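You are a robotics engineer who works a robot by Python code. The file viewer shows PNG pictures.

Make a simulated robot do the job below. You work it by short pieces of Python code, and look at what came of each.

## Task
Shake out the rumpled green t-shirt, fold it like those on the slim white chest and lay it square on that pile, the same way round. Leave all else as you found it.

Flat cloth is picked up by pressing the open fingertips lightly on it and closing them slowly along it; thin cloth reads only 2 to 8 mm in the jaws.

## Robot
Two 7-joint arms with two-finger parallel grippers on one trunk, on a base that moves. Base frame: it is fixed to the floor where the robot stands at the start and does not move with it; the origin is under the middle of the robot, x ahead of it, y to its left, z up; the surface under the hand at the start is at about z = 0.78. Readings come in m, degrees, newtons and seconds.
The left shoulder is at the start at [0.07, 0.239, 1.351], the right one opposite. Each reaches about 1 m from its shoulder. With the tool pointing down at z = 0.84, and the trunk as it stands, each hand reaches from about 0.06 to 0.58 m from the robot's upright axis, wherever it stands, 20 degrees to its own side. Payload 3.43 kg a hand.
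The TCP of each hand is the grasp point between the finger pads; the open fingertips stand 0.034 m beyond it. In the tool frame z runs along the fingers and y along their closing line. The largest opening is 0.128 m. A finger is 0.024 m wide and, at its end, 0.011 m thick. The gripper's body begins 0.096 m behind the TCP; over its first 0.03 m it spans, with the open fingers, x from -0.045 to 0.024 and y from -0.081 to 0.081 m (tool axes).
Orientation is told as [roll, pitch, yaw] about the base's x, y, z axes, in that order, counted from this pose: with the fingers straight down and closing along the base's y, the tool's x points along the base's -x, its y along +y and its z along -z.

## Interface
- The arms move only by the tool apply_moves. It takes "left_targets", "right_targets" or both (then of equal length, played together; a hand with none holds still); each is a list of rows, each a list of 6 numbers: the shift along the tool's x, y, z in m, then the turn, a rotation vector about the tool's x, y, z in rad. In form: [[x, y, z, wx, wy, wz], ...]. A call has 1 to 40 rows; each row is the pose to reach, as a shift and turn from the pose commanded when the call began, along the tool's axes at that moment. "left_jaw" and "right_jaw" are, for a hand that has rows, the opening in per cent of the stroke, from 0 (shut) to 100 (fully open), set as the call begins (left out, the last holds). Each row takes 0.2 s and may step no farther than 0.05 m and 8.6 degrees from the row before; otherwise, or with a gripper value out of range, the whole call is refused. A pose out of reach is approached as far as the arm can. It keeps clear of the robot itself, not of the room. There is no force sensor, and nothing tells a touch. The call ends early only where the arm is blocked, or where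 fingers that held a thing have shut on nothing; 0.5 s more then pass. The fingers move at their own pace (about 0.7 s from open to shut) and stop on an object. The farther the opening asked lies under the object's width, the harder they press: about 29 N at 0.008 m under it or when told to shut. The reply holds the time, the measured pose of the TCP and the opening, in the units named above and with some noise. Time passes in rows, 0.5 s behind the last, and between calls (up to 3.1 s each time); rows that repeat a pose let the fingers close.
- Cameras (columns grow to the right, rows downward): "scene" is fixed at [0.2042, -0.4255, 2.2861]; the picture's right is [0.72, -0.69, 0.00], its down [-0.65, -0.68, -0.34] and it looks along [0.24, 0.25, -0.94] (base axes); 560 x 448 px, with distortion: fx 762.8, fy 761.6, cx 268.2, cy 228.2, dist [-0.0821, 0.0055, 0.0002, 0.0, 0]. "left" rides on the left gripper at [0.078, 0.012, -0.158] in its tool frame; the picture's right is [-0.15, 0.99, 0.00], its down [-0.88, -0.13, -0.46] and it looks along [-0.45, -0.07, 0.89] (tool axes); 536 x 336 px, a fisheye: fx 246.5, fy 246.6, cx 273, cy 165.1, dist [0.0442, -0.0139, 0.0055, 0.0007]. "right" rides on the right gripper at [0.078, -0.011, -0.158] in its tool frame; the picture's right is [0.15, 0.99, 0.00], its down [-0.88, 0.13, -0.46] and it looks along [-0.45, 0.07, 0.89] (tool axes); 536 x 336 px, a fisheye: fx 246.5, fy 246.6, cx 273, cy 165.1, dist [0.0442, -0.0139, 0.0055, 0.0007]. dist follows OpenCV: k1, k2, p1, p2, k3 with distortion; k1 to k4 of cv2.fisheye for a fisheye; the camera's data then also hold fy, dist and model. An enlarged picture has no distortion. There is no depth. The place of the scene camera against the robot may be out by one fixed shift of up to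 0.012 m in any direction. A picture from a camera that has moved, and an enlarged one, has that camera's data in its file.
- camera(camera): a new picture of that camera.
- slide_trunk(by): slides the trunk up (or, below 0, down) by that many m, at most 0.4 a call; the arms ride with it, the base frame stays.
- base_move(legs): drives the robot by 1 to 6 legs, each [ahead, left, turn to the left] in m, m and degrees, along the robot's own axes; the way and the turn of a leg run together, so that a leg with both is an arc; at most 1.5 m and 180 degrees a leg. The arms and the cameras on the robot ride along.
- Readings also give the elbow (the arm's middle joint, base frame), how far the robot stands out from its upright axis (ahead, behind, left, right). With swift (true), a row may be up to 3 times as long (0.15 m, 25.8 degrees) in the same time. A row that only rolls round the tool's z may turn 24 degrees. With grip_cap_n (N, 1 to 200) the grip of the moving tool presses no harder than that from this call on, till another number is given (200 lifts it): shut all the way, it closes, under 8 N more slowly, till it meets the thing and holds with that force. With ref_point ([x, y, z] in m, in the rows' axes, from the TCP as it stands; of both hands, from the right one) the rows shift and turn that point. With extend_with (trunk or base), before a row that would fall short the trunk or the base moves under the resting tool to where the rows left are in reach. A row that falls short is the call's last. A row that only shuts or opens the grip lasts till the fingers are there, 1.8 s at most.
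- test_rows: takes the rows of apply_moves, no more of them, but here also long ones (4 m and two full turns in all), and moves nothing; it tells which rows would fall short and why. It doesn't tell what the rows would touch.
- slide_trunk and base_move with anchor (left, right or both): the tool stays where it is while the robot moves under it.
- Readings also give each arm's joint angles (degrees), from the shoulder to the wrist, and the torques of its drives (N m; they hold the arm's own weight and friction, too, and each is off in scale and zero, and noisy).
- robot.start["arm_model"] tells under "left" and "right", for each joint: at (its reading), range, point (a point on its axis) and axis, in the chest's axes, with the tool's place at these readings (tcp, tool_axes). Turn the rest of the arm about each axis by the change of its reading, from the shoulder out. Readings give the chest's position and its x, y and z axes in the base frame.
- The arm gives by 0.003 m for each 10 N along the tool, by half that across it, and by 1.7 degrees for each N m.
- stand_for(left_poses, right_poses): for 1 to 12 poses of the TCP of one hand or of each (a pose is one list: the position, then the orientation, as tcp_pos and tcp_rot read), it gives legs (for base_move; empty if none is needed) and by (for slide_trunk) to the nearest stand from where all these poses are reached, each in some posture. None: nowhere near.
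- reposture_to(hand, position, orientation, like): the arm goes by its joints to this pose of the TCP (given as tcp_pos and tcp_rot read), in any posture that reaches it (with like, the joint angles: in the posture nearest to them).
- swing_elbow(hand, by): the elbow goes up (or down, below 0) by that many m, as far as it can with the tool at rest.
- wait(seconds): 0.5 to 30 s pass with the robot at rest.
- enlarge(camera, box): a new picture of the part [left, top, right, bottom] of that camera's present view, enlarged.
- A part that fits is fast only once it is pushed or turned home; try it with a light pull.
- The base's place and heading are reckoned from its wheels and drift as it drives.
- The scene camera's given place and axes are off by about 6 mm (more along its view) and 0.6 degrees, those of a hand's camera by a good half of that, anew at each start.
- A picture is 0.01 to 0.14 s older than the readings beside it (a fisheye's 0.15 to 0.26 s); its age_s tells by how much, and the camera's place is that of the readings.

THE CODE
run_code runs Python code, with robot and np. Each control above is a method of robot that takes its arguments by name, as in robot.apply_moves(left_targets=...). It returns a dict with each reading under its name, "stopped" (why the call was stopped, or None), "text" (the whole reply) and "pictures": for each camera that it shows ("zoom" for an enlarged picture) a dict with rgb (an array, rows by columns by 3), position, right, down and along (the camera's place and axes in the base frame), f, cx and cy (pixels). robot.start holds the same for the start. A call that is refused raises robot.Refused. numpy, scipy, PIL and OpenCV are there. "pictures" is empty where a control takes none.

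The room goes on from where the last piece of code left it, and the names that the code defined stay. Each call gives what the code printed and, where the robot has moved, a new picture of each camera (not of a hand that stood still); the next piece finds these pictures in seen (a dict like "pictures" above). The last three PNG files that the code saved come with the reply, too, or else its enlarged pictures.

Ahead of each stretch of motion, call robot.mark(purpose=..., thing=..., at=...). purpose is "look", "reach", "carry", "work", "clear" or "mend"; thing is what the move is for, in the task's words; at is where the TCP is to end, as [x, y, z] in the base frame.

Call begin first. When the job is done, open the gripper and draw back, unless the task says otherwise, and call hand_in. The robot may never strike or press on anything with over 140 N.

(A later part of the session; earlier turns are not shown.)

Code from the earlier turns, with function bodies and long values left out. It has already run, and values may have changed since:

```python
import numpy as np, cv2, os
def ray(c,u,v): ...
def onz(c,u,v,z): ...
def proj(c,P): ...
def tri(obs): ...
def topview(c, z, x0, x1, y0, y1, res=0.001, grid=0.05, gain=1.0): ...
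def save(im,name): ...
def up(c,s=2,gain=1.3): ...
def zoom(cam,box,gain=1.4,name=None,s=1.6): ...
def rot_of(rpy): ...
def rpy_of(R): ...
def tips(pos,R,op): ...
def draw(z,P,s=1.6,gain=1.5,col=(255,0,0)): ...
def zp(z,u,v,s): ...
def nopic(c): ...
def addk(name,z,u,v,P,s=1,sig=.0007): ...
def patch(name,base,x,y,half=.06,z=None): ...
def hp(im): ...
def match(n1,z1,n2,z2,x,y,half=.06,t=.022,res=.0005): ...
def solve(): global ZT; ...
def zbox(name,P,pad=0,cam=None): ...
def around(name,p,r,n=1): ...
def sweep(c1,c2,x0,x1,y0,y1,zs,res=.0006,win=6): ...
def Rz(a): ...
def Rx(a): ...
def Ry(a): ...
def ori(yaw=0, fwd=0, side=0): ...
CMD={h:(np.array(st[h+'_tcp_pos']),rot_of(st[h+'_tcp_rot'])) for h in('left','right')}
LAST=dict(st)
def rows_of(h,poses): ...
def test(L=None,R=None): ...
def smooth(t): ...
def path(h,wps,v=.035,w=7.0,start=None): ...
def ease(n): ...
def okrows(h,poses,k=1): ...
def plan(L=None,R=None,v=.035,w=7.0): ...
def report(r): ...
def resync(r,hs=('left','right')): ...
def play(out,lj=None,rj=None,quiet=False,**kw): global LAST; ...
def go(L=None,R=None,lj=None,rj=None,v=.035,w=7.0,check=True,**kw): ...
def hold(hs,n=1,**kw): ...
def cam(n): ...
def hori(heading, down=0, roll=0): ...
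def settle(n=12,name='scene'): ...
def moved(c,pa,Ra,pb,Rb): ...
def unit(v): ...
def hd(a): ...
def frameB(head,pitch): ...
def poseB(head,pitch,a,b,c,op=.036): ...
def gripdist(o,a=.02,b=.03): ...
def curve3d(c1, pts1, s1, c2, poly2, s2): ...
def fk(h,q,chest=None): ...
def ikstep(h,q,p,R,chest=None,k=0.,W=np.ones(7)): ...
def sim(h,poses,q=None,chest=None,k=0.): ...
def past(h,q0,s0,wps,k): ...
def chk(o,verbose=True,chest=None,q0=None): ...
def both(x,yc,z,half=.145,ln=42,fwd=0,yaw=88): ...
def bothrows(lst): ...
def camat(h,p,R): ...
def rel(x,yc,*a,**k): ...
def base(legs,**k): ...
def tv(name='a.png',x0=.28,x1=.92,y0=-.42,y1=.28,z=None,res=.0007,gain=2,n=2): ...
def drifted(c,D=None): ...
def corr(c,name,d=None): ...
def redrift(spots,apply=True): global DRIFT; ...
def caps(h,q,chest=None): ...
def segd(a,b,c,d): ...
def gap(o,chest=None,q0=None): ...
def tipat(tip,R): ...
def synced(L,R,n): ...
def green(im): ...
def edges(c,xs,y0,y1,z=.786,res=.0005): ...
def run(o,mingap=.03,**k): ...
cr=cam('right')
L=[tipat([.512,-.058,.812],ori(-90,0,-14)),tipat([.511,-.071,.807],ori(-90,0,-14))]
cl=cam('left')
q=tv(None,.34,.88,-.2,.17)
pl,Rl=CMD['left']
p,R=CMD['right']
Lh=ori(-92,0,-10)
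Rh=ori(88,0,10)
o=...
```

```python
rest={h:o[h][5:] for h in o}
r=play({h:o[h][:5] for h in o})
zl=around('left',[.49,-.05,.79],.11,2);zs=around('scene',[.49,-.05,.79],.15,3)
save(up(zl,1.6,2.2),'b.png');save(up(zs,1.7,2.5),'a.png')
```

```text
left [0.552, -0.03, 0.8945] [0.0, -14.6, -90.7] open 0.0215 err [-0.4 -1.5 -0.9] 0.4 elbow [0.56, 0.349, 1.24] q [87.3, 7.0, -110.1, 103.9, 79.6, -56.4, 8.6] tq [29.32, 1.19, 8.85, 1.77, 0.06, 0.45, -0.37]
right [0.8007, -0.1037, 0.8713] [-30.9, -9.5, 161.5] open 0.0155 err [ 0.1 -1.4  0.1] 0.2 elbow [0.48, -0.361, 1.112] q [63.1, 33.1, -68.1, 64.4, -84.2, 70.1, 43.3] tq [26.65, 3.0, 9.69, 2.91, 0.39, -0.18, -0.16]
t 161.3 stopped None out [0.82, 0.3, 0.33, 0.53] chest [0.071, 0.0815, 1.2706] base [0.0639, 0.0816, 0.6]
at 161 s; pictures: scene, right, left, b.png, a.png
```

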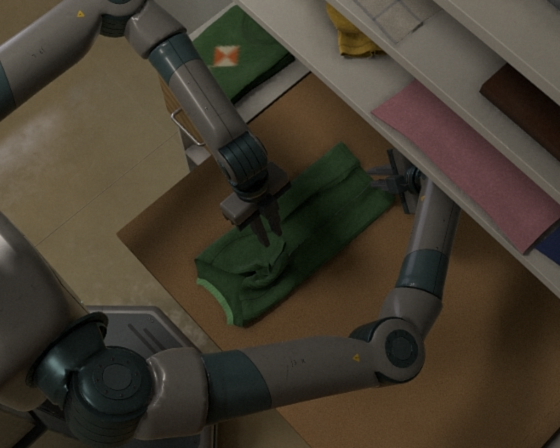

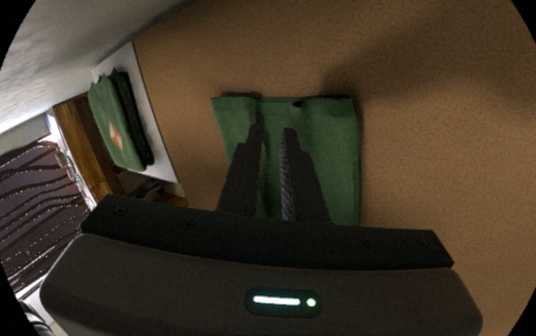

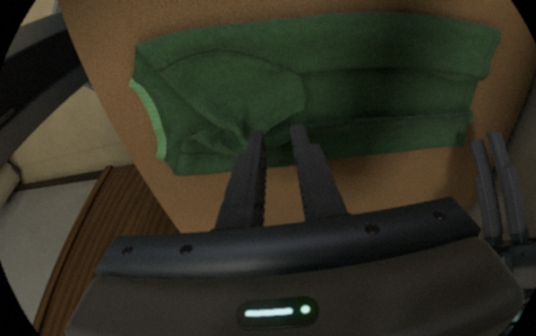

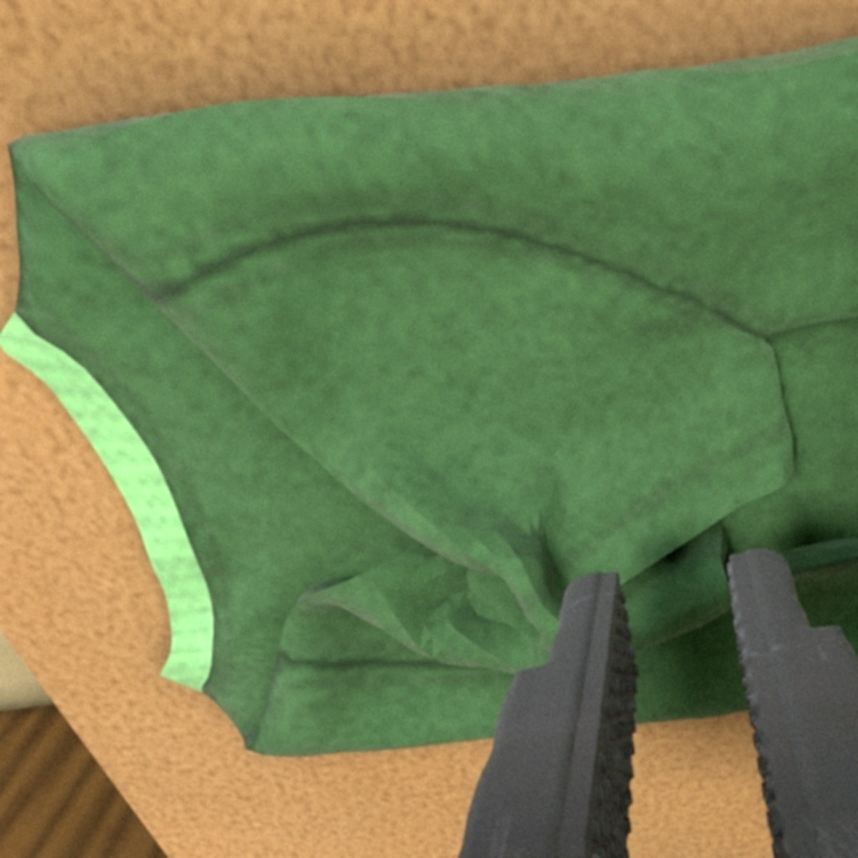

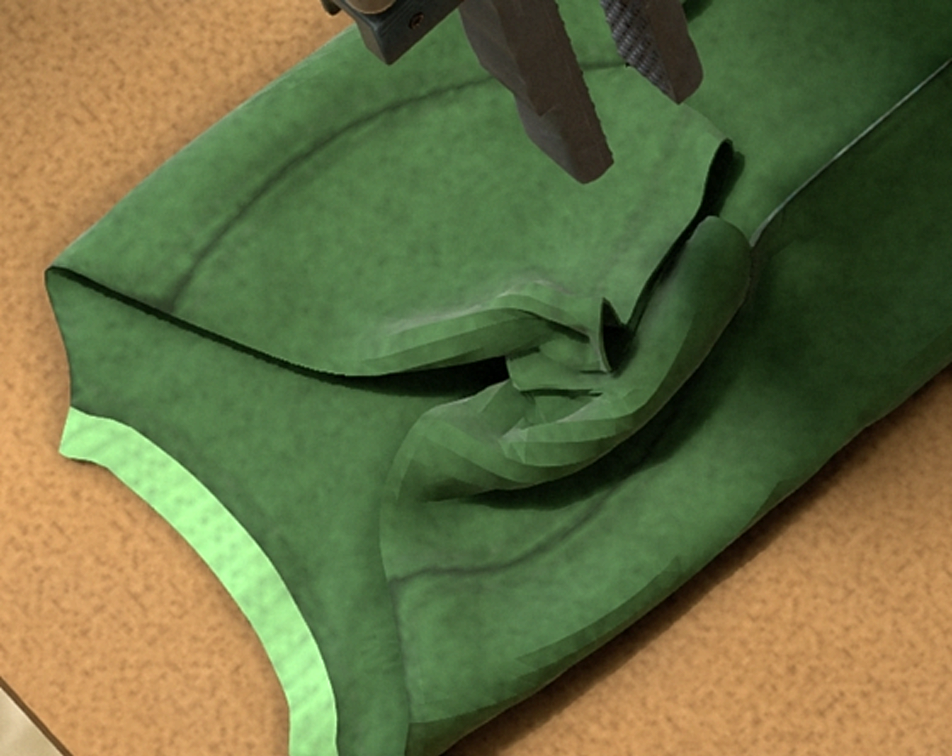

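```python
zs2=around('scene',[.505,-.07,.80],.07,4);save(up(zs2,1.9,2.6),'a.png')
zr=around('right',[.505,-.07,.80],.07,1)
zl2=around('left',[.495,-.07,.80],.06,4);save(up(zl2,1.7,2.4),'b.png')
H,Q=sweep(zs2,zl2,.43,.58,-.13,-.01,np.arange(.78,.84,.0005),res=.0005,win=7)
print('    ',' '.join('%4d'%(y*1000) for y in np.arange(-.02,-.125,-.01)))
for x in np.arange(.57,.435,-.01):
    print('%.2f'%x,' '.join(('%4d'%(H[int((.58-x)/.0005),int((-.01-y)/.0005)]*1000) if Q[int((.58-x)/.0005),int((-.01-y)/.0005)]>.45 else '   .') for y in np.arange(-.02,-.125,-.01)))
save(np.hstack([topview(zs2,.80,.43,.59,-.14,.0,.00025,.01,2.6),topview(zl2,.80,.43,.59,-.14,.0,.00025,.01,2.4)]),'c.png')
```

```text
-20  -30  -39  -49  -60  -69  -79  -90  -99 -109 -119
0.57    .    .  780  804    .    .    .    .    .    .    .
0.56    .    .    .  805  835  781  807    .    .  780  839
0.55    .    .    .  794  798  784    .    .    .  828  839
0.54    .    .    .  820  802  803  780    .    .  787    .
0.53  780    .  823  780  800    .    .    .  822    .    .
0.52  808  839    .    .  789    .  789    .    .    .    .
0.51    .  839  795  813  815    .  795  831    .    .    .
0.50  839    .  815  827  790  805  811  805  780  839  816
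0.49    .  807  808  783  787  823  808  783  799  839    .
0.48    .  825  798  780  783  820  802  823  820  822  820
0.47  791  792  794  828  803  805  787  785  823  826  824
0.46  839  839  792  830    .  799  783  814  831  830  827
0.45  839  836  819  812  803  782  781  837  835  833  831
0.44    .  824  813  797  790  803  784    .  839  838    .
at 161 s; pictures: a.png, b.png, c.png
```

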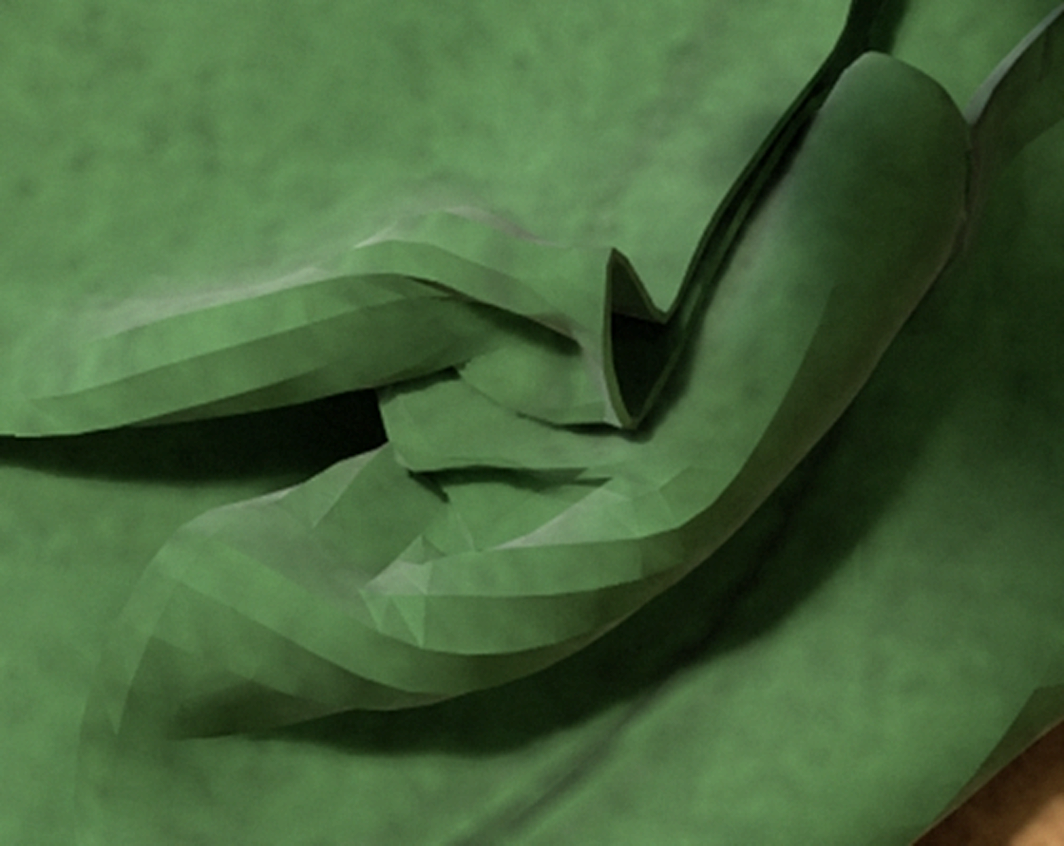

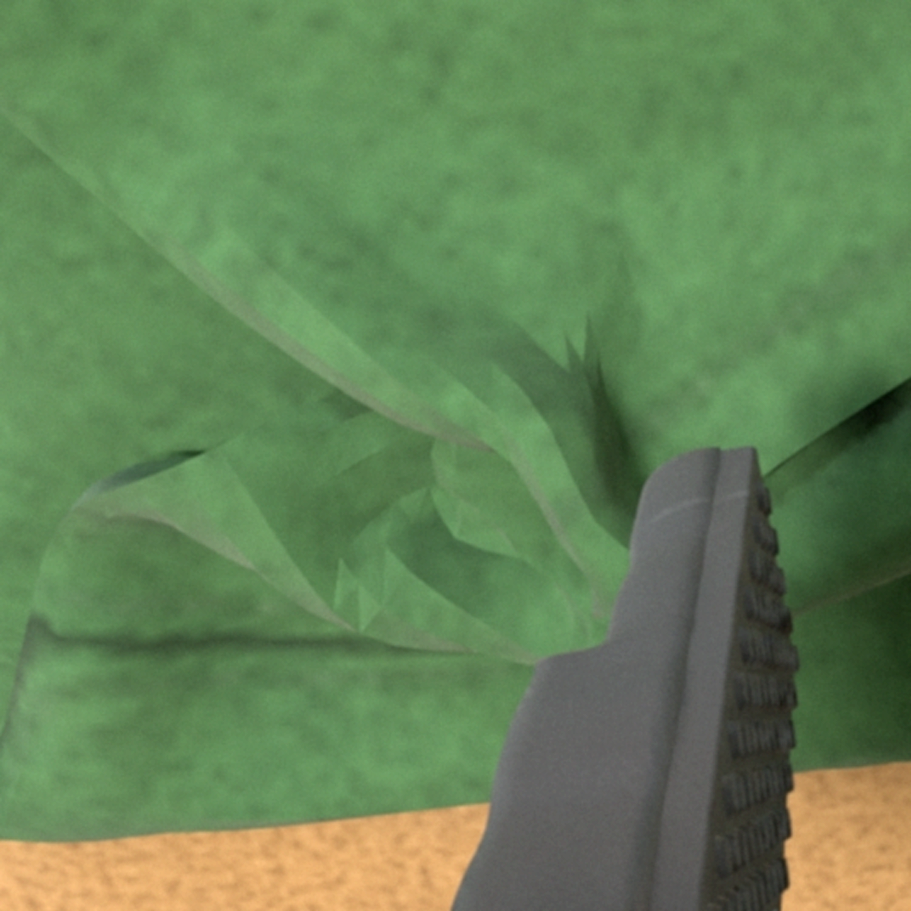

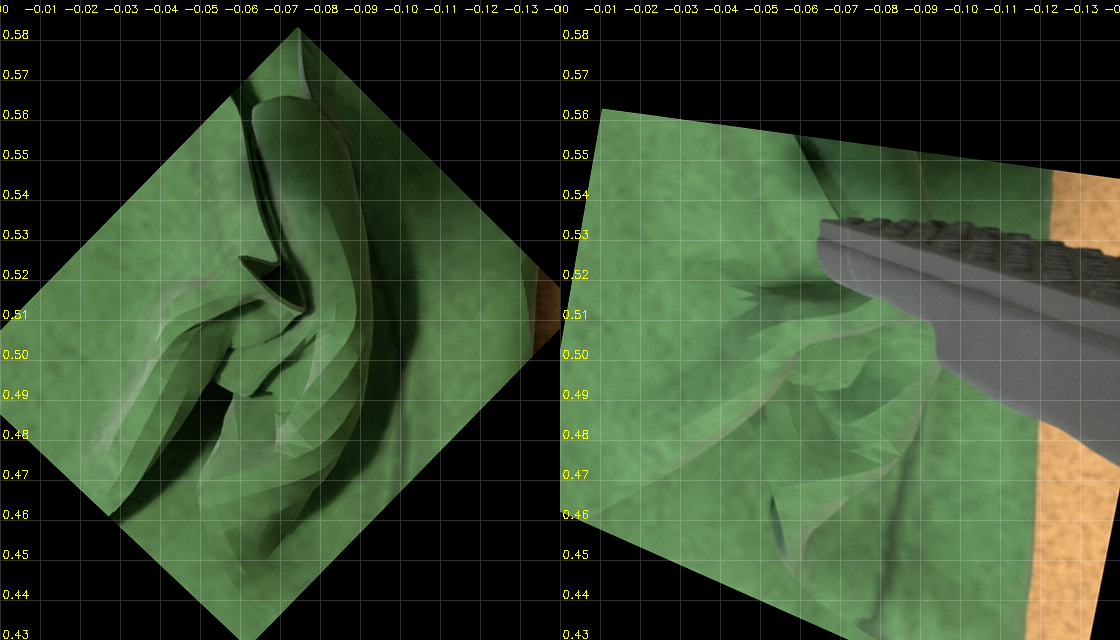

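```python
for nm,a,b in[('peak',(362,592),(340,562)),('peak2',(422,645),(362,630)),('peak3',(425,537),(385,550)),('shoulder kink',(160,555),(78,505)),('kink2',(315,528),(210,452)),('corner',(410,468),(458,535)),('c2',(380,390),(435,440)),('L seam',(455,297),(495,445))]:
    print(nm,tri([zp(zs2,*a,1.9),zp(zl2,*b,1.7)]))
curve3d(zl2,[(450,650),(530,660)],1.7,zs2,[(422,680),(560,640),(690,550),(780,440)],1.9)
curve3d(zl2,[(800,612),(900,575)],1.7,zs2,[(690,550),(780,440),(860,320),(940,220)],1.9)
save(up(zr,1.5,2.5),'a.png')
```

```text
peak (array([ 0.4777, -0.0702,  0.8033]), array([0.001, 0.001]))
peak2 (array([ 0.4779, -0.0799,  0.8057]), array([0.0011, 0.0011]))
peak3 (array([ 0.4857, -0.0699,  0.804 ]), array([0.0006, 0.0006]))
shoulder kink (array([ 0.4582, -0.051 ,  0.8154]), array([0.0042, 0.0042]))
kink2 (array([ 0.4729, -0.0563,  0.8018]), array([0.0069, 0.0069]))
corner (array([ 0.4931, -0.0654,  0.8067]), array([0.0033, 0.0033]))
c2 (array([ 0.4955, -0.0544,  0.8031]), array([0.0008, 0.0008]))
L seam (array([ 0.5061, -0.0532,  0.8099]), array([0.0011, 0.0011]))
(450, 650) (array([ 0.4883, -0.0887,  0.8023]), array([0., 0.]))
(530, 660) (array([ 0.4991, -0.091 ,  0.8042]), array([0.0001, 0.0001]))
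(800, 612) (array([ 0.5371, -0.0872,  0.8072]), array([0.0001, 0.0001]))
(900, 575) (array([ 0.5511, -0.0848,  0.8057]), array([0., 0.]))
at 161 s; pictures: a.png
```

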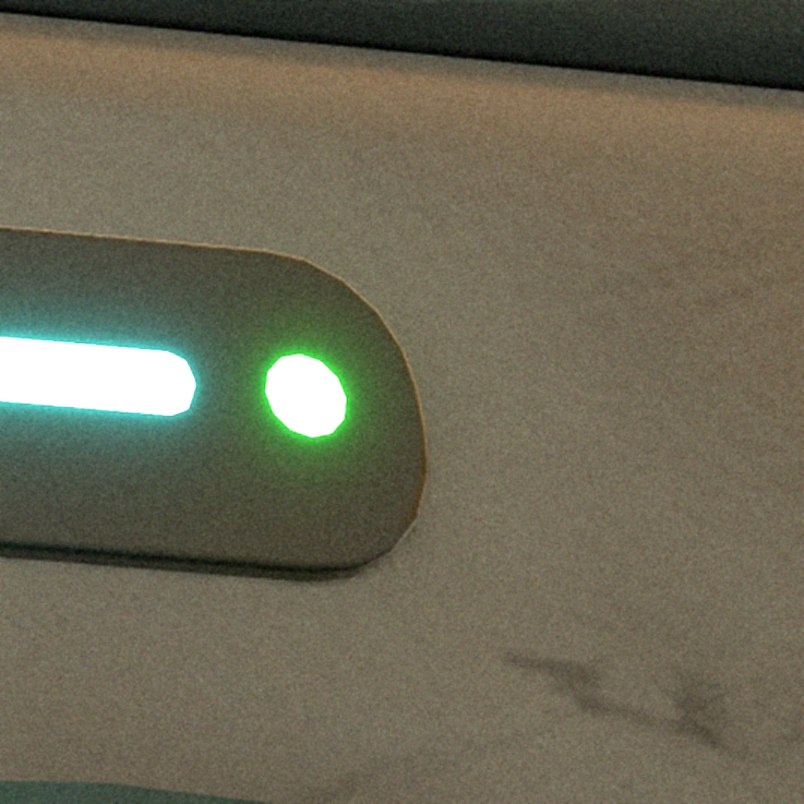

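```python
Lh=ori(-90,0,-16);Rh=ori(90,0,25)
robot.mark(purpose='mend',thing='bunched right sleeve of the green t-shirt',at=[.515,-.05,.845])
o=plan(L=[tipat([.516,-.058,.845],Lh)],R=[tipat([.66,-.17,.87],ori(-235,0,28)),tipat([.51,-.19,.85],Rh)],v=.03,w=8)
r=run(o,lj=.03,rj=.03)
zl=around('left',[.51,-.065,.81],.045,3);zr=around('right',[.51,-.07,.805],.06,3);zs=around('scene',[.505,-.07,.80],.07,2)
save(np.hstack([up(zl,1.6,2.4),up(zr,1.6,2.4)]),'b.png')
```

```text
left n 11 elbow y 0.331 0.349 xmax 0.56 zmin 1.22 end [0.56 0.33 1.22] wrist [0.52 0.02 1.1 ] q [  85.    5. -111.  106.   74.  -56.   16.] margin [ 83.  28.  36.  38.  85.  59. 156.] err 0.0
right n 11 elbow y -0.545 -0.372 xmax 0.47 zmin 1.11 end [ 0.28 -0.55  1.16] wrist [ 0.51 -0.3   1.09] q [ 51.  69. -73. 121. -95.  61. 136.] margin [107.  57.  74.  23.  69.  45.  36.] err 0.0
gap 0.1
left [0.5161, -0.0494, 0.8767] [-0.2, -15.7, -90.1] open 0.0296 err [ 0.1 -0.8 -1. ] 0.4 elbow [0.559, 0.332, 1.219] q [84.6, 4.7, -110.7, 106.5, 73.8, -56.2, 16.0] tq [27.94, -0.61, 8.48, 2.38, 0.07, 0.61, -0.44]
right [0.5095, -0.2057, 0.881] [0.1, -25.0, 89.9] open 0.0296 err [-0.5 -1.3  0.2] 0.1 elbow [0.281, -0.547, 1.165] q [49.3, 70.1, -71.2, 122.5, -95.0, 61.3, 137.0] tq [12.75, 9.24, 9.66, 3.22, 0.27, -0.17, -0.19]
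t 164.1 stopped None out [0.57, 0.3, 0.32, 0.71] chest [0.0697, 0.0806, 1.2706] base [0.0639, 0.0816, 0.6]
at 164 s; pictures: scene, right, left, b.png
```

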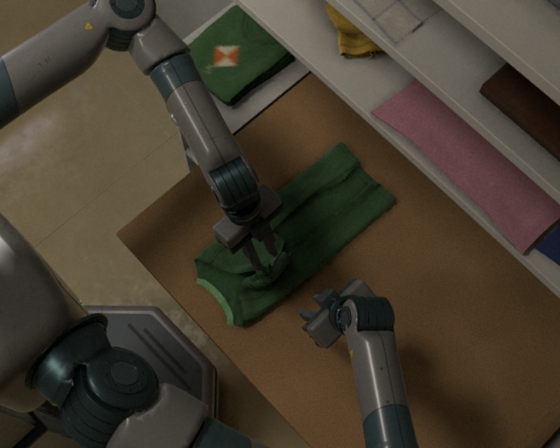

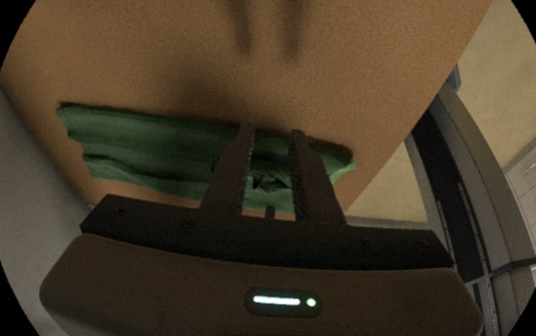

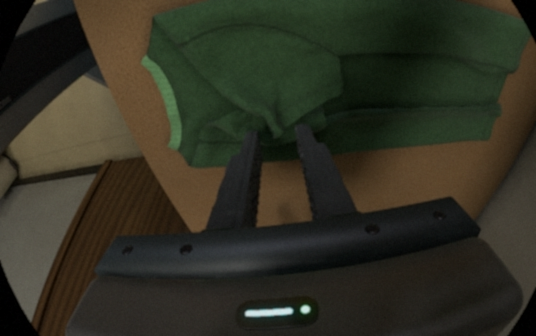

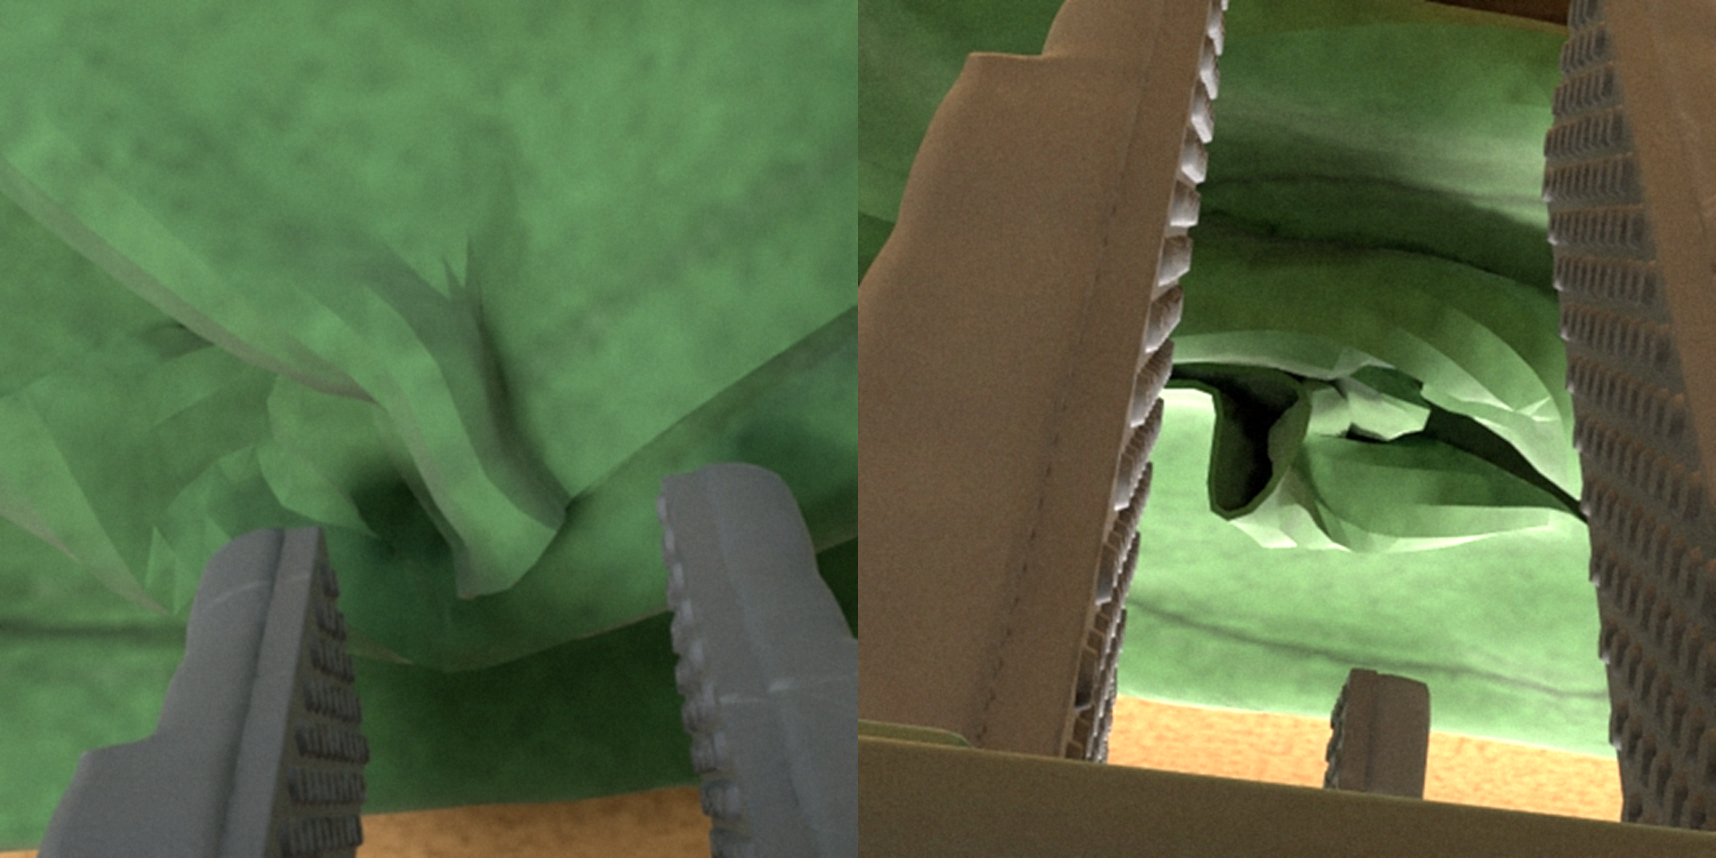

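```python
pk,e=tri([zp(zs2,612,248,1.9),zp(zl,563,520,1.6),zp(zr,1222-858,514,1.6)]);print(pk,e)
print(tri([zp(zs2,630,428,1.9),zp(zl,470,597,1.6)]),tri([zp(zs2,665,320,1.9),zp(zr,1213-858,392,1.6)]))
assert .808<pk[2]<.83
_run=run
def run(o,**k):
    if 'right' in o:
        E,_,_=sim('right',o['right']);assert E[:,1].min()>-.556,E[:,1].min()
    return _run(o,**k)
resync(LAST)
c=np.array([pk[0]-.005,pk[1]+.004,pk[2]-.011])
r=run(plan(L=[tipat(c,Lh)],v=.012),lj=.028,quiet=True)
r=hold(['left'],1,lj=0,grip_cap_n=15)
zl=around('left',[.51,-.065,.81],.045,1);zr=around('right',[.51,-.07,.805],.05,1)
save(np.hstack([up(zl,1.3,2.4),up(zr,1.3,2.4)]),'b.png')
```

```text
[ 0.521  -0.064   0.8221] [0.0008 0.0025 0.0027]
(array([ 0.5112, -0.079 ,  0.8111]), array([0.001, 0.001])) (array([ 0.5221, -0.0718,  0.8083]), array([0.0003, 0.0003]))
left n 3 elbow y 0.326 0.328 xmax 0.56 zmin 1.2 end [0.56 0.33 1.2 ] wrist [0.52 0.01 1.07] q [  81.    5. -113.  104.   71.  -54.   15.] margin [ 87.  28.  34.  39.  91.  60. 157.] err 0.0
gap 0.1
left [0.5156, -0.0506, 0.844] [0.4, -16.3, -90.2] open 0.0026 err [-0.4  0.   0.2] 0.5 elbow [0.556, 0.329, 1.197] q [81.8, 4.2, -113.0, 104.5, 69.8, -54.0, 16.5] tq [28.36, -0.59, 8.98, 2.16, 0.21, 0.61, -0.6]
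right [0.509, -0.2052, 0.8809] [0.1, -25.0, 90.0] open 0.0296 err [-0.5  0.5 -0.1] 0.1 elbow [0.281, -0.547, 1.165] q [49.2, 70.1, -71.2, 122.4, -95.0, 61.3, 136.8] tq [12.63, 9.47, 9.94, 3.09, 0.18, -0.35, -0.22]
t 167.1 stopped None out [0.57, 0.3, 0.31, 0.71] chest [0.0696, 0.0806, 1.271] base [0.0639, 0.0816, 0.6]
at 167 s; pictures: scene, left, b.png
```

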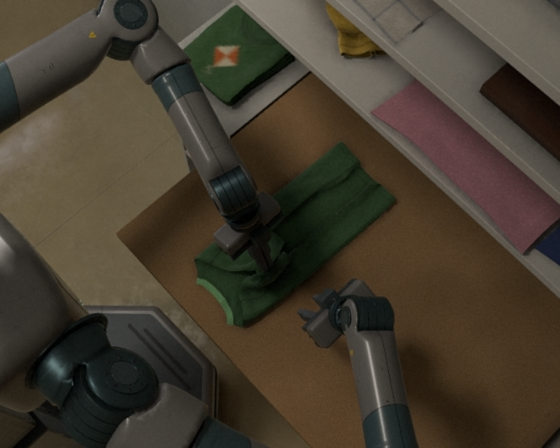

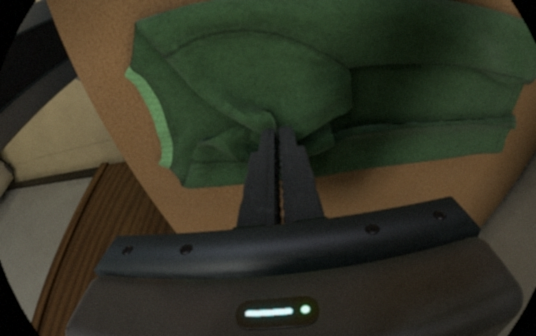

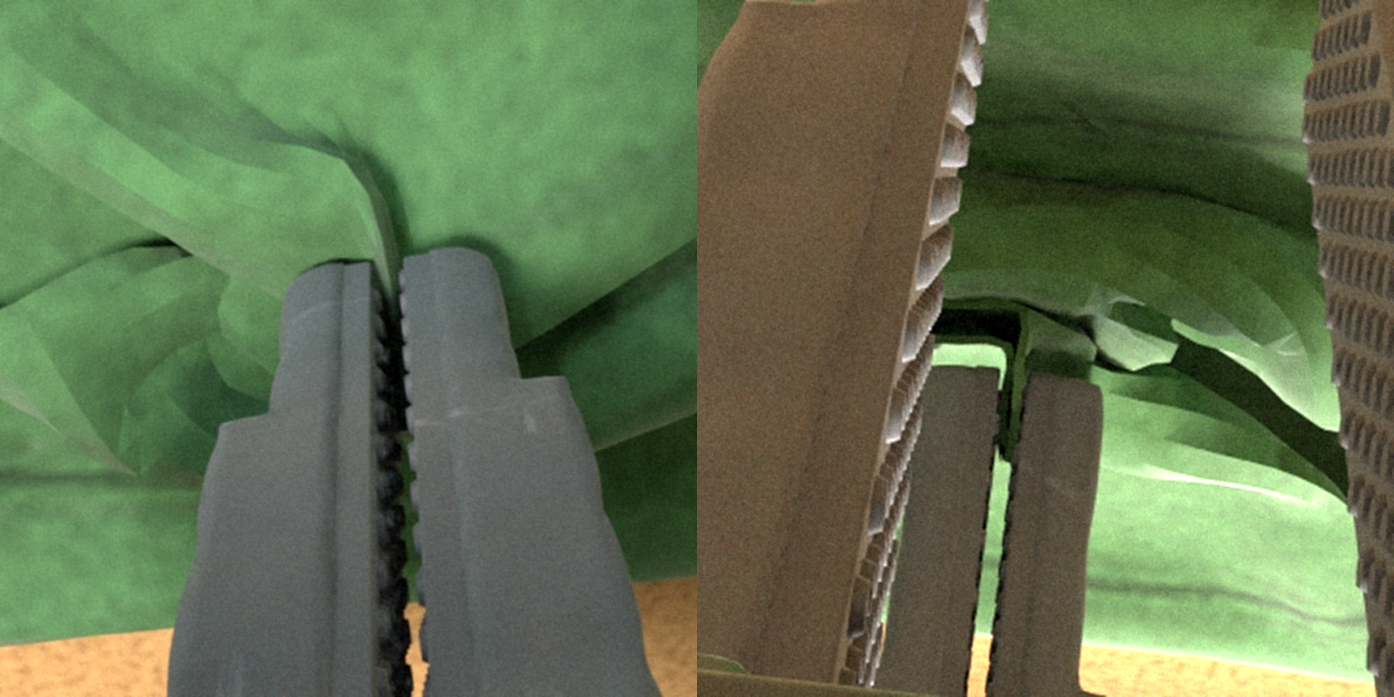

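```python
o=plan(L=[tipat([.518,-.035,.845],ori(-90,0,-20)),tipat([.522,.028,.865],ori(-90,0,-28))],R=[tipat([.51,-.10,.85],ori(90,0,15))],v=.015,w=5)
r=run(o)
zl=around('left',[.505,-.06,.80],.07,2);zr=around('right',[.505,-.06,.80],.07,3);zs=around('scene',[.505,-.05,.80],.1,3)
save(np.hstack([up(zl,1.6,2.4),up(zr,1.6,2.4)]),'b.png');save(up(zs,1.7,2.6),'a.png')
```

```text
left n 8 elbow y 0.334 0.473 xmax 0.56 zmin 1.2 end [0.53 0.47 1.22] wrist [0.52 0.15 1.1 ] q [  84.   25. -112.  118.   68.  -44.   10.] margin [ 86.  29.  34.  26.  93.  61. 156.] err 0.0
right n 8 elbow y -0.542 -0.479 xmax 0.37 zmin 1.12 end [ 0.37 -0.48  1.12] wrist [ 0.51 -0.17  1.11] q [  55.   53.  -75.  127. -110.   77.  161.] margin [115.  76.  72.  17.  54.  38.  11.] err 0.0
gap 0.09
left [0.5214, 0.0434, 0.8951] [0.1, -28.3, -89.9] open 0.0026 err [-0.6 -0.6  0.1] 0.3 elbow [0.531, 0.476, 1.215] q [83.8, 24.3, -111.1, 119.3, 66.9, -44.6, 11.4] tq [27.94, 1.11, 8.35, 3.64, 0.14, 0.79, -0.69]
right [0.5095, -0.1086, 0.8824] [0.0, -15.1, 89.9] open 0.0296 err [-0.5  0.2 -0.4] 0.1 elbow [0.374, -0.481, 1.119] q [55.4, 53.8, -75.5, 128.4, -109.9, 76.9, 161.9] tq [16.52, 5.02, 9.19, 3.92, -0.08, -0.11, -0.08]
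t 169.3 stopped None out [0.55, 0.3, 0.46, 0.64] chest [0.0699, 0.0817, 1.2699] base [0.0639, 0.0816, 0.6]
at 169 s; pictures: scene, right, left, b.png, a.png
```

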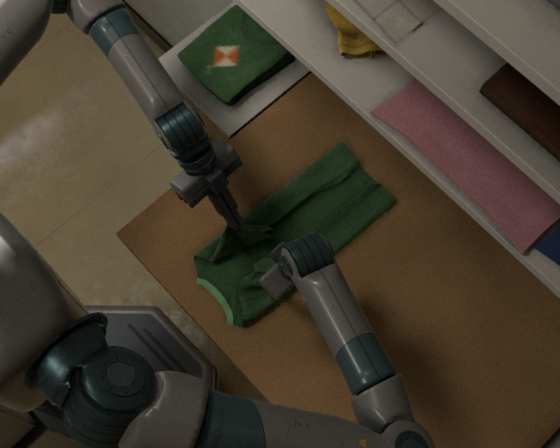

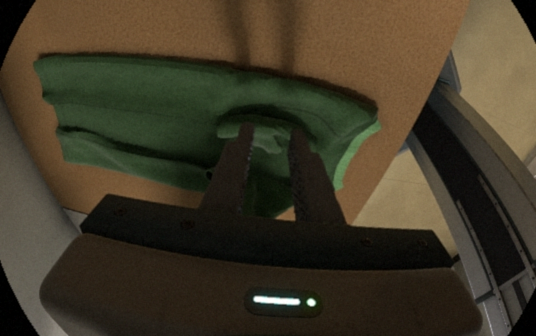

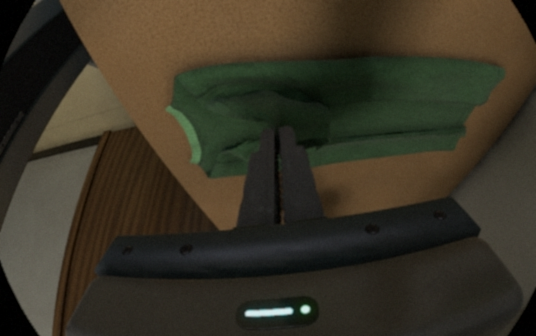

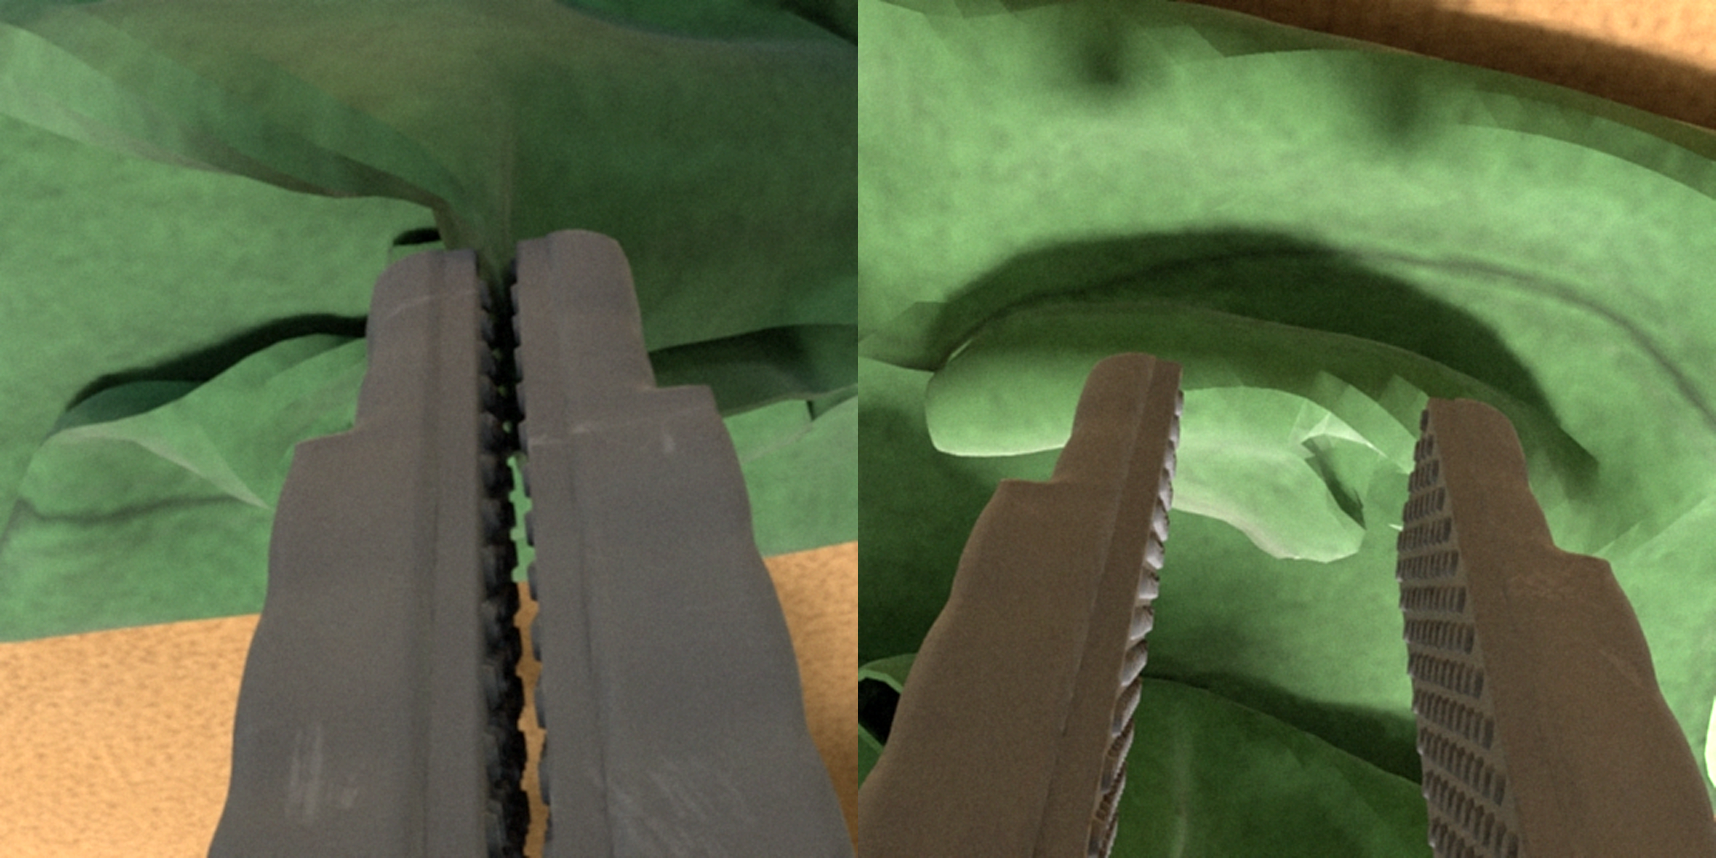

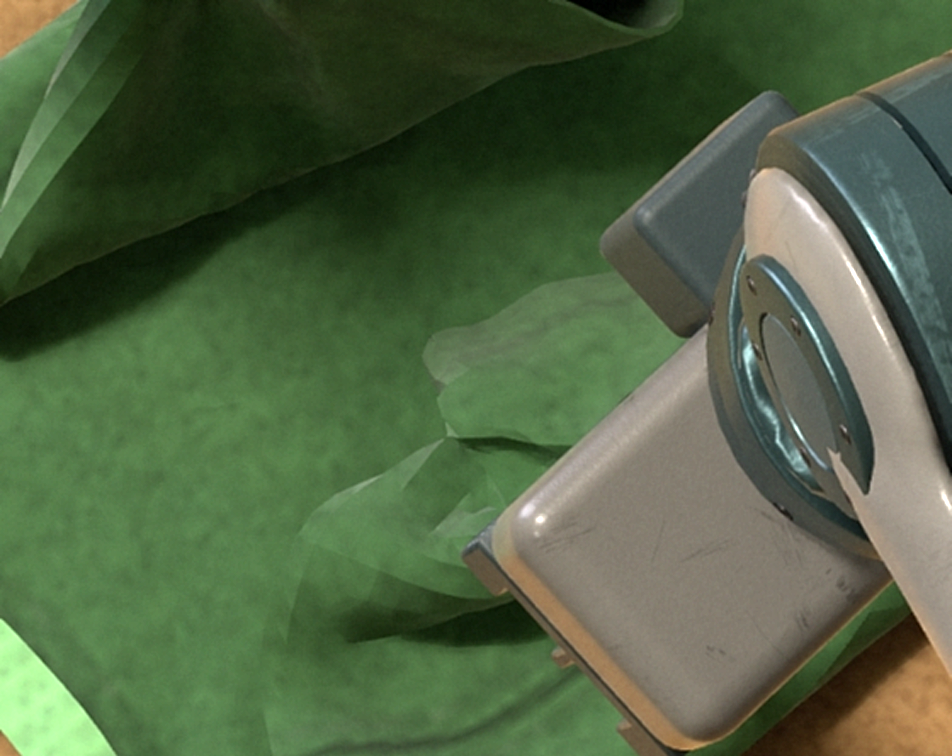

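```python
print('tip',tri([zp(zs,424,352,1.7),zp(zr,1352-858,553,1.6)]),tri([zp(zs,424,352,1.7),zp(zl,393,248,1.6)]),tri([zp(zs,438,335,1.7),zp(zr,1328-858,561,1.6)]))
print('corner',tri([zp(zs,446,432,1.7),zp(zr,1305-858,458,1.6)]),tri([zp(zs,440,400,1.7),zp(zr,1345-858,495,1.6)]))
curve3d(zr,[(1280-858,556),(1240-858,530),(1190-858,513)],1.6,zs,[(438,335),(480,322),(545,283),(612,272)],1.7)
curve3d(zl,[(200,383),(280,340),(350,337)],1.6,zs,[(305,520),(335,495),(400,462),(446,436)],1.7)
save(np.hstack([topview(zs,.80,.43,.59,-.13,.01,.00025,.01,2.6),topview(zr,.80,.43,.59,-.13,.01,.00025,.01,2.4),topview(zl,.80,.43,.59,-.13,.01,.00025,.01,2.4)]),'c.png')
```

```text
tip (array([ 0.4969, -0.0405,  0.7966]), array([0.0047, 0.0047])) (array([ 0.5034, -0.0357,  0.7874]), array([0.0005, 0.0005])) (array([ 0.5008, -0.0402,  0.7988]), array([0.0043, 0.0043]))
corner (array([ 0.5007, -0.0439,  0.7688]), array([0.002, 0.002])) (array([ 0.4971, -0.0448,  0.7839]), array([0.0026, 0.0026]))
(422, 556) (array([ 0.5057, -0.0363,  0.7913]), array([0.0005, 0.0005]))
(382, 530) (array([ 0.5129, -0.0377,  0.7867]), array([0., 0.]))
(332, 513) (array([ 0.5223, -0.0403,  0.7869]), array([0., 0.]))
(200, 383) (array([ 0.4702, -0.047 ,  0.7999]), array([0., 0.]))
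(280, 340) (array([ 0.483 , -0.0484,  0.7921]), array([0.0001, 0.0001]))
(350, 337) (array([ 0.494 , -0.0509,  0.7913]), array([0.0001, 0.0001]))
at 169 s; pictures: c.png
```

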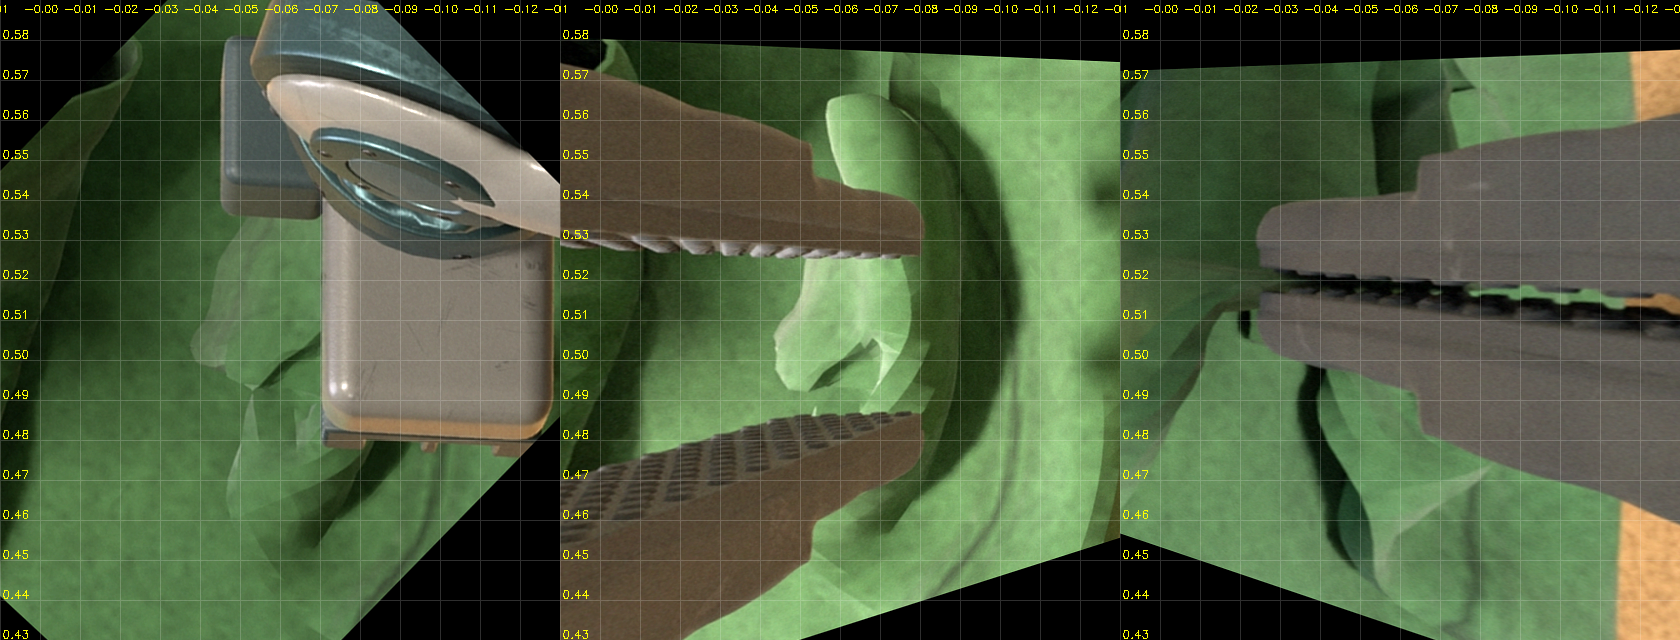

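```python
resync(LAST)
Rh=ori(82,0,10)
o=plan(R=[tipat([.499,-.056,.825],Rh),tipat([.499,-.051,.7885],Rh)],v=.015)
r=run(o,rj=.034,quiet=True)
zr=around('right',[.50,-.05,.795],.04,2);a=up(zr,1.3,2.4)
r=hold(['right'],2,rj=0,grip_cap_n=10)
zr=around('right',[.50,-.05,.795],.04,2);zl=around('left',[.50,-.05,.795],.06,2)
save(np.hstack([a,up(zr,1.3,2.4),up(zl,1.3,2.4)]),'b.png')
```

```text
right n 7 elbow y -0.471 -0.406 xmax 0.39 zmin 1.01 end [ 0.37 -0.41  1.01] wrist [ 0.5  -0.1   1.05] q [  39.   40.  -64.  123. -124.   91.  170.] margin [105.  63.  70.  16.  40.  20.   0.] err 0.0
gap 0.05
left [0.5217, 0.0443, 0.8953] [0.1, -28.3, -89.9] open 0.0026 err [0.3 0.9 0.2] 0.0 elbow [0.53, 0.476, 1.216] q [83.9, 24.3, -111.1, 119.2, 67.0, -44.6, 11.3] tq [27.84, 0.86, 8.06, 3.28, 0.11, 0.76, -0.46]
right [0.4996, -0.0567, 0.8223] [1.2, -10.0, 82.2] open 0.0044 err [0.6 0.2 0.3] 0.4 elbow [0.364, -0.405, 1.003] q [37.4, 39.7, -61.8, 124.7, -124.6, 92.8, 169.3] tq [15.51, 4.47, 8.0, 5.14, 0.09, -0.02, -0.1]
t 174.6 stopped None out [0.55, 0.3, 0.46, 0.57] chest [0.0697, 0.0824, 1.27] base [0.0639, 0.0816, 0.6]
at 175 s; pictures: scene, right
```

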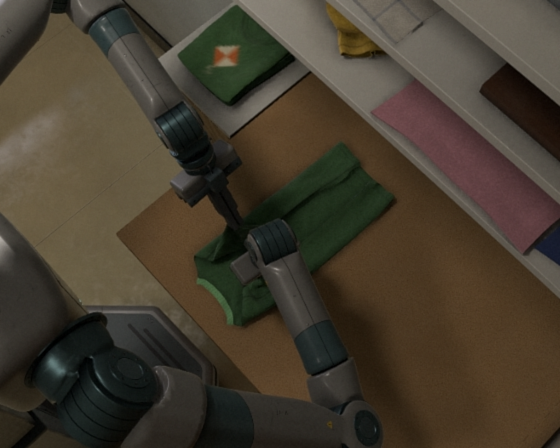

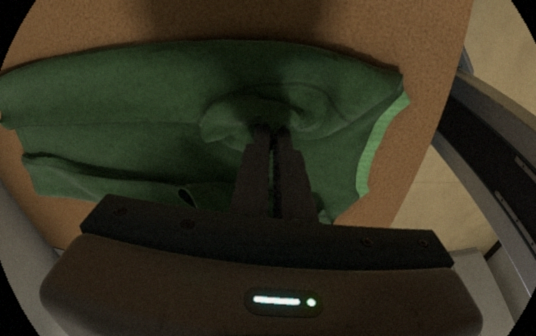

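View /workdir/runs/start0/b.png

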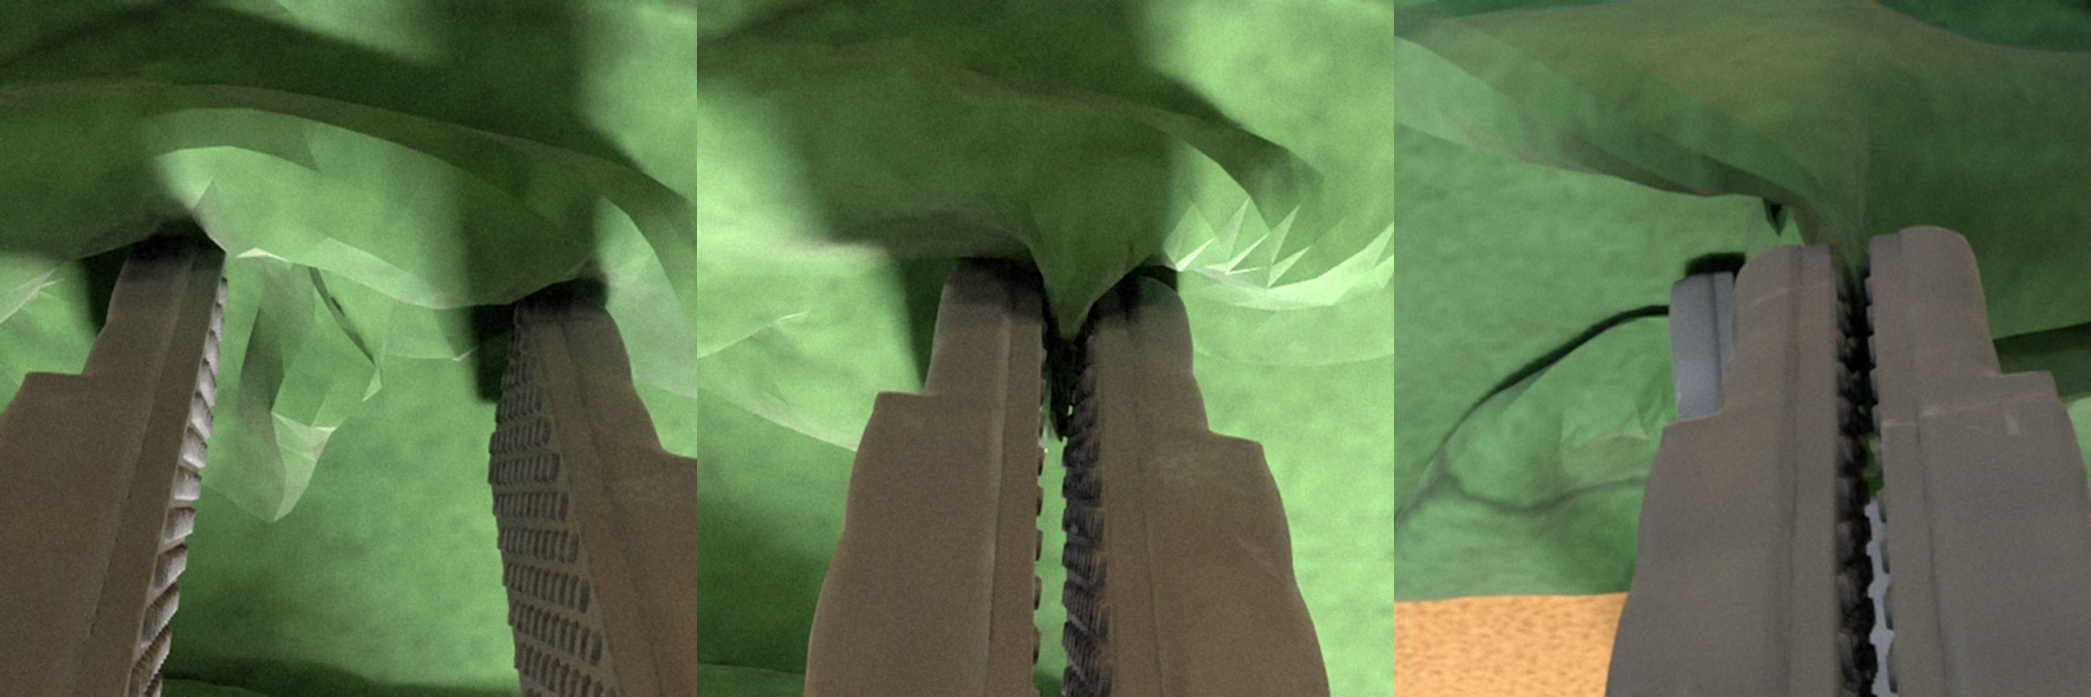

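```python
q=tv(None,.36,.66,-.2,.12);edges(q,[.42,.45,.57,.6],-.2,.16)
Rh=ori(78,0,18)
o=synced([tipat([.522,.04,.862],ori(-90,0,-29)),tipat([.522,.048,.858],ori(-90,0,-30))],[tipat([.503,-.040,.803],ori(80,0,14)),tipat([.510,-.017,.797],Rh)],6)
r=run(o)
q=tv(None,.36,.66,-.2,.12);edges(q,[.42,.45,.57,.6],-.2,.16)
zr=around('right',[.50,-.07,.795],.09,2);zl=around('left',[.50,-.06,.795],.09,2)
save(np.hstack([up(zr,1.5,2.4),up(zl,1.5,2.4)]),'b.png')
```

```text
x 0.420 left 0.0495 right -0.1150
x 0.450 left 0.0630 right -0.1230
x 0.570 left 0.1600 right 0.0165
x 0.600 left 0.1560 right -0.1360
left n 6 elbow y 0.478 0.5 xmax 0.53 zmin 1.21 end [0.52 0.5  1.21] wrist [0.52 0.18 1.09] q [  83.   28. -112.  119.   67.  -41.    8.] margin [ 86.  48.  35.  25.  96.  71. 161.] err 0.0
right n 6 elbow y -0.406 -0.397 xmax 0.36 zmin 0.99 end [ 0.36 -0.4   0.99] wrist [ 0.51 -0.1   1.05] q [  36.   38.  -59.  122. -122.   87.  170.] margin [102.  61.  86.  20.  41.  23.   2.] err 0.0
gap 0.05
left [0.5224, 0.0662, 0.8875] [0.4, -29.8, -90.4] open 0.0026 err [0.4 1.2 0.1] 0.4 elbow [0.519, 0.502, 1.21] q [82.9, 28.1, -111.9, 120.1, 66.2, -42.2, 8.2] tq [27.55, 2.43, 7.92, 3.17, 0.15, 0.81, -0.49]
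right [0.5111, -0.027, 0.829] [4.0, -17.5, 77.7] open 0.0044 err [ 1.1  0.5 -0.3] 0.4 elbow [0.36, -0.397, 0.993] q [35.6, 38.2, -58.0, 122.6, -121.7, 87.5, 170.3] tq [14.73, 4.32, 7.91, 5.65, -0.05, -0.39, -0.15]
t 176.3 stopped None out [0.54, 0.3, 0.49, 0.57] chest [0.0698, 0.0826, 1.27] base [0.0639, 0.0816, 0.6]
x 0.420 left 0.0500 right -0.1045
x 0.450 left 0.0660 right -0.1115
x 0.570 left 0.1600 right -0.0680
x 0.600 left 0.0520 right -0.1255
at 176 s; pictures: scene, right, left, b.png
```

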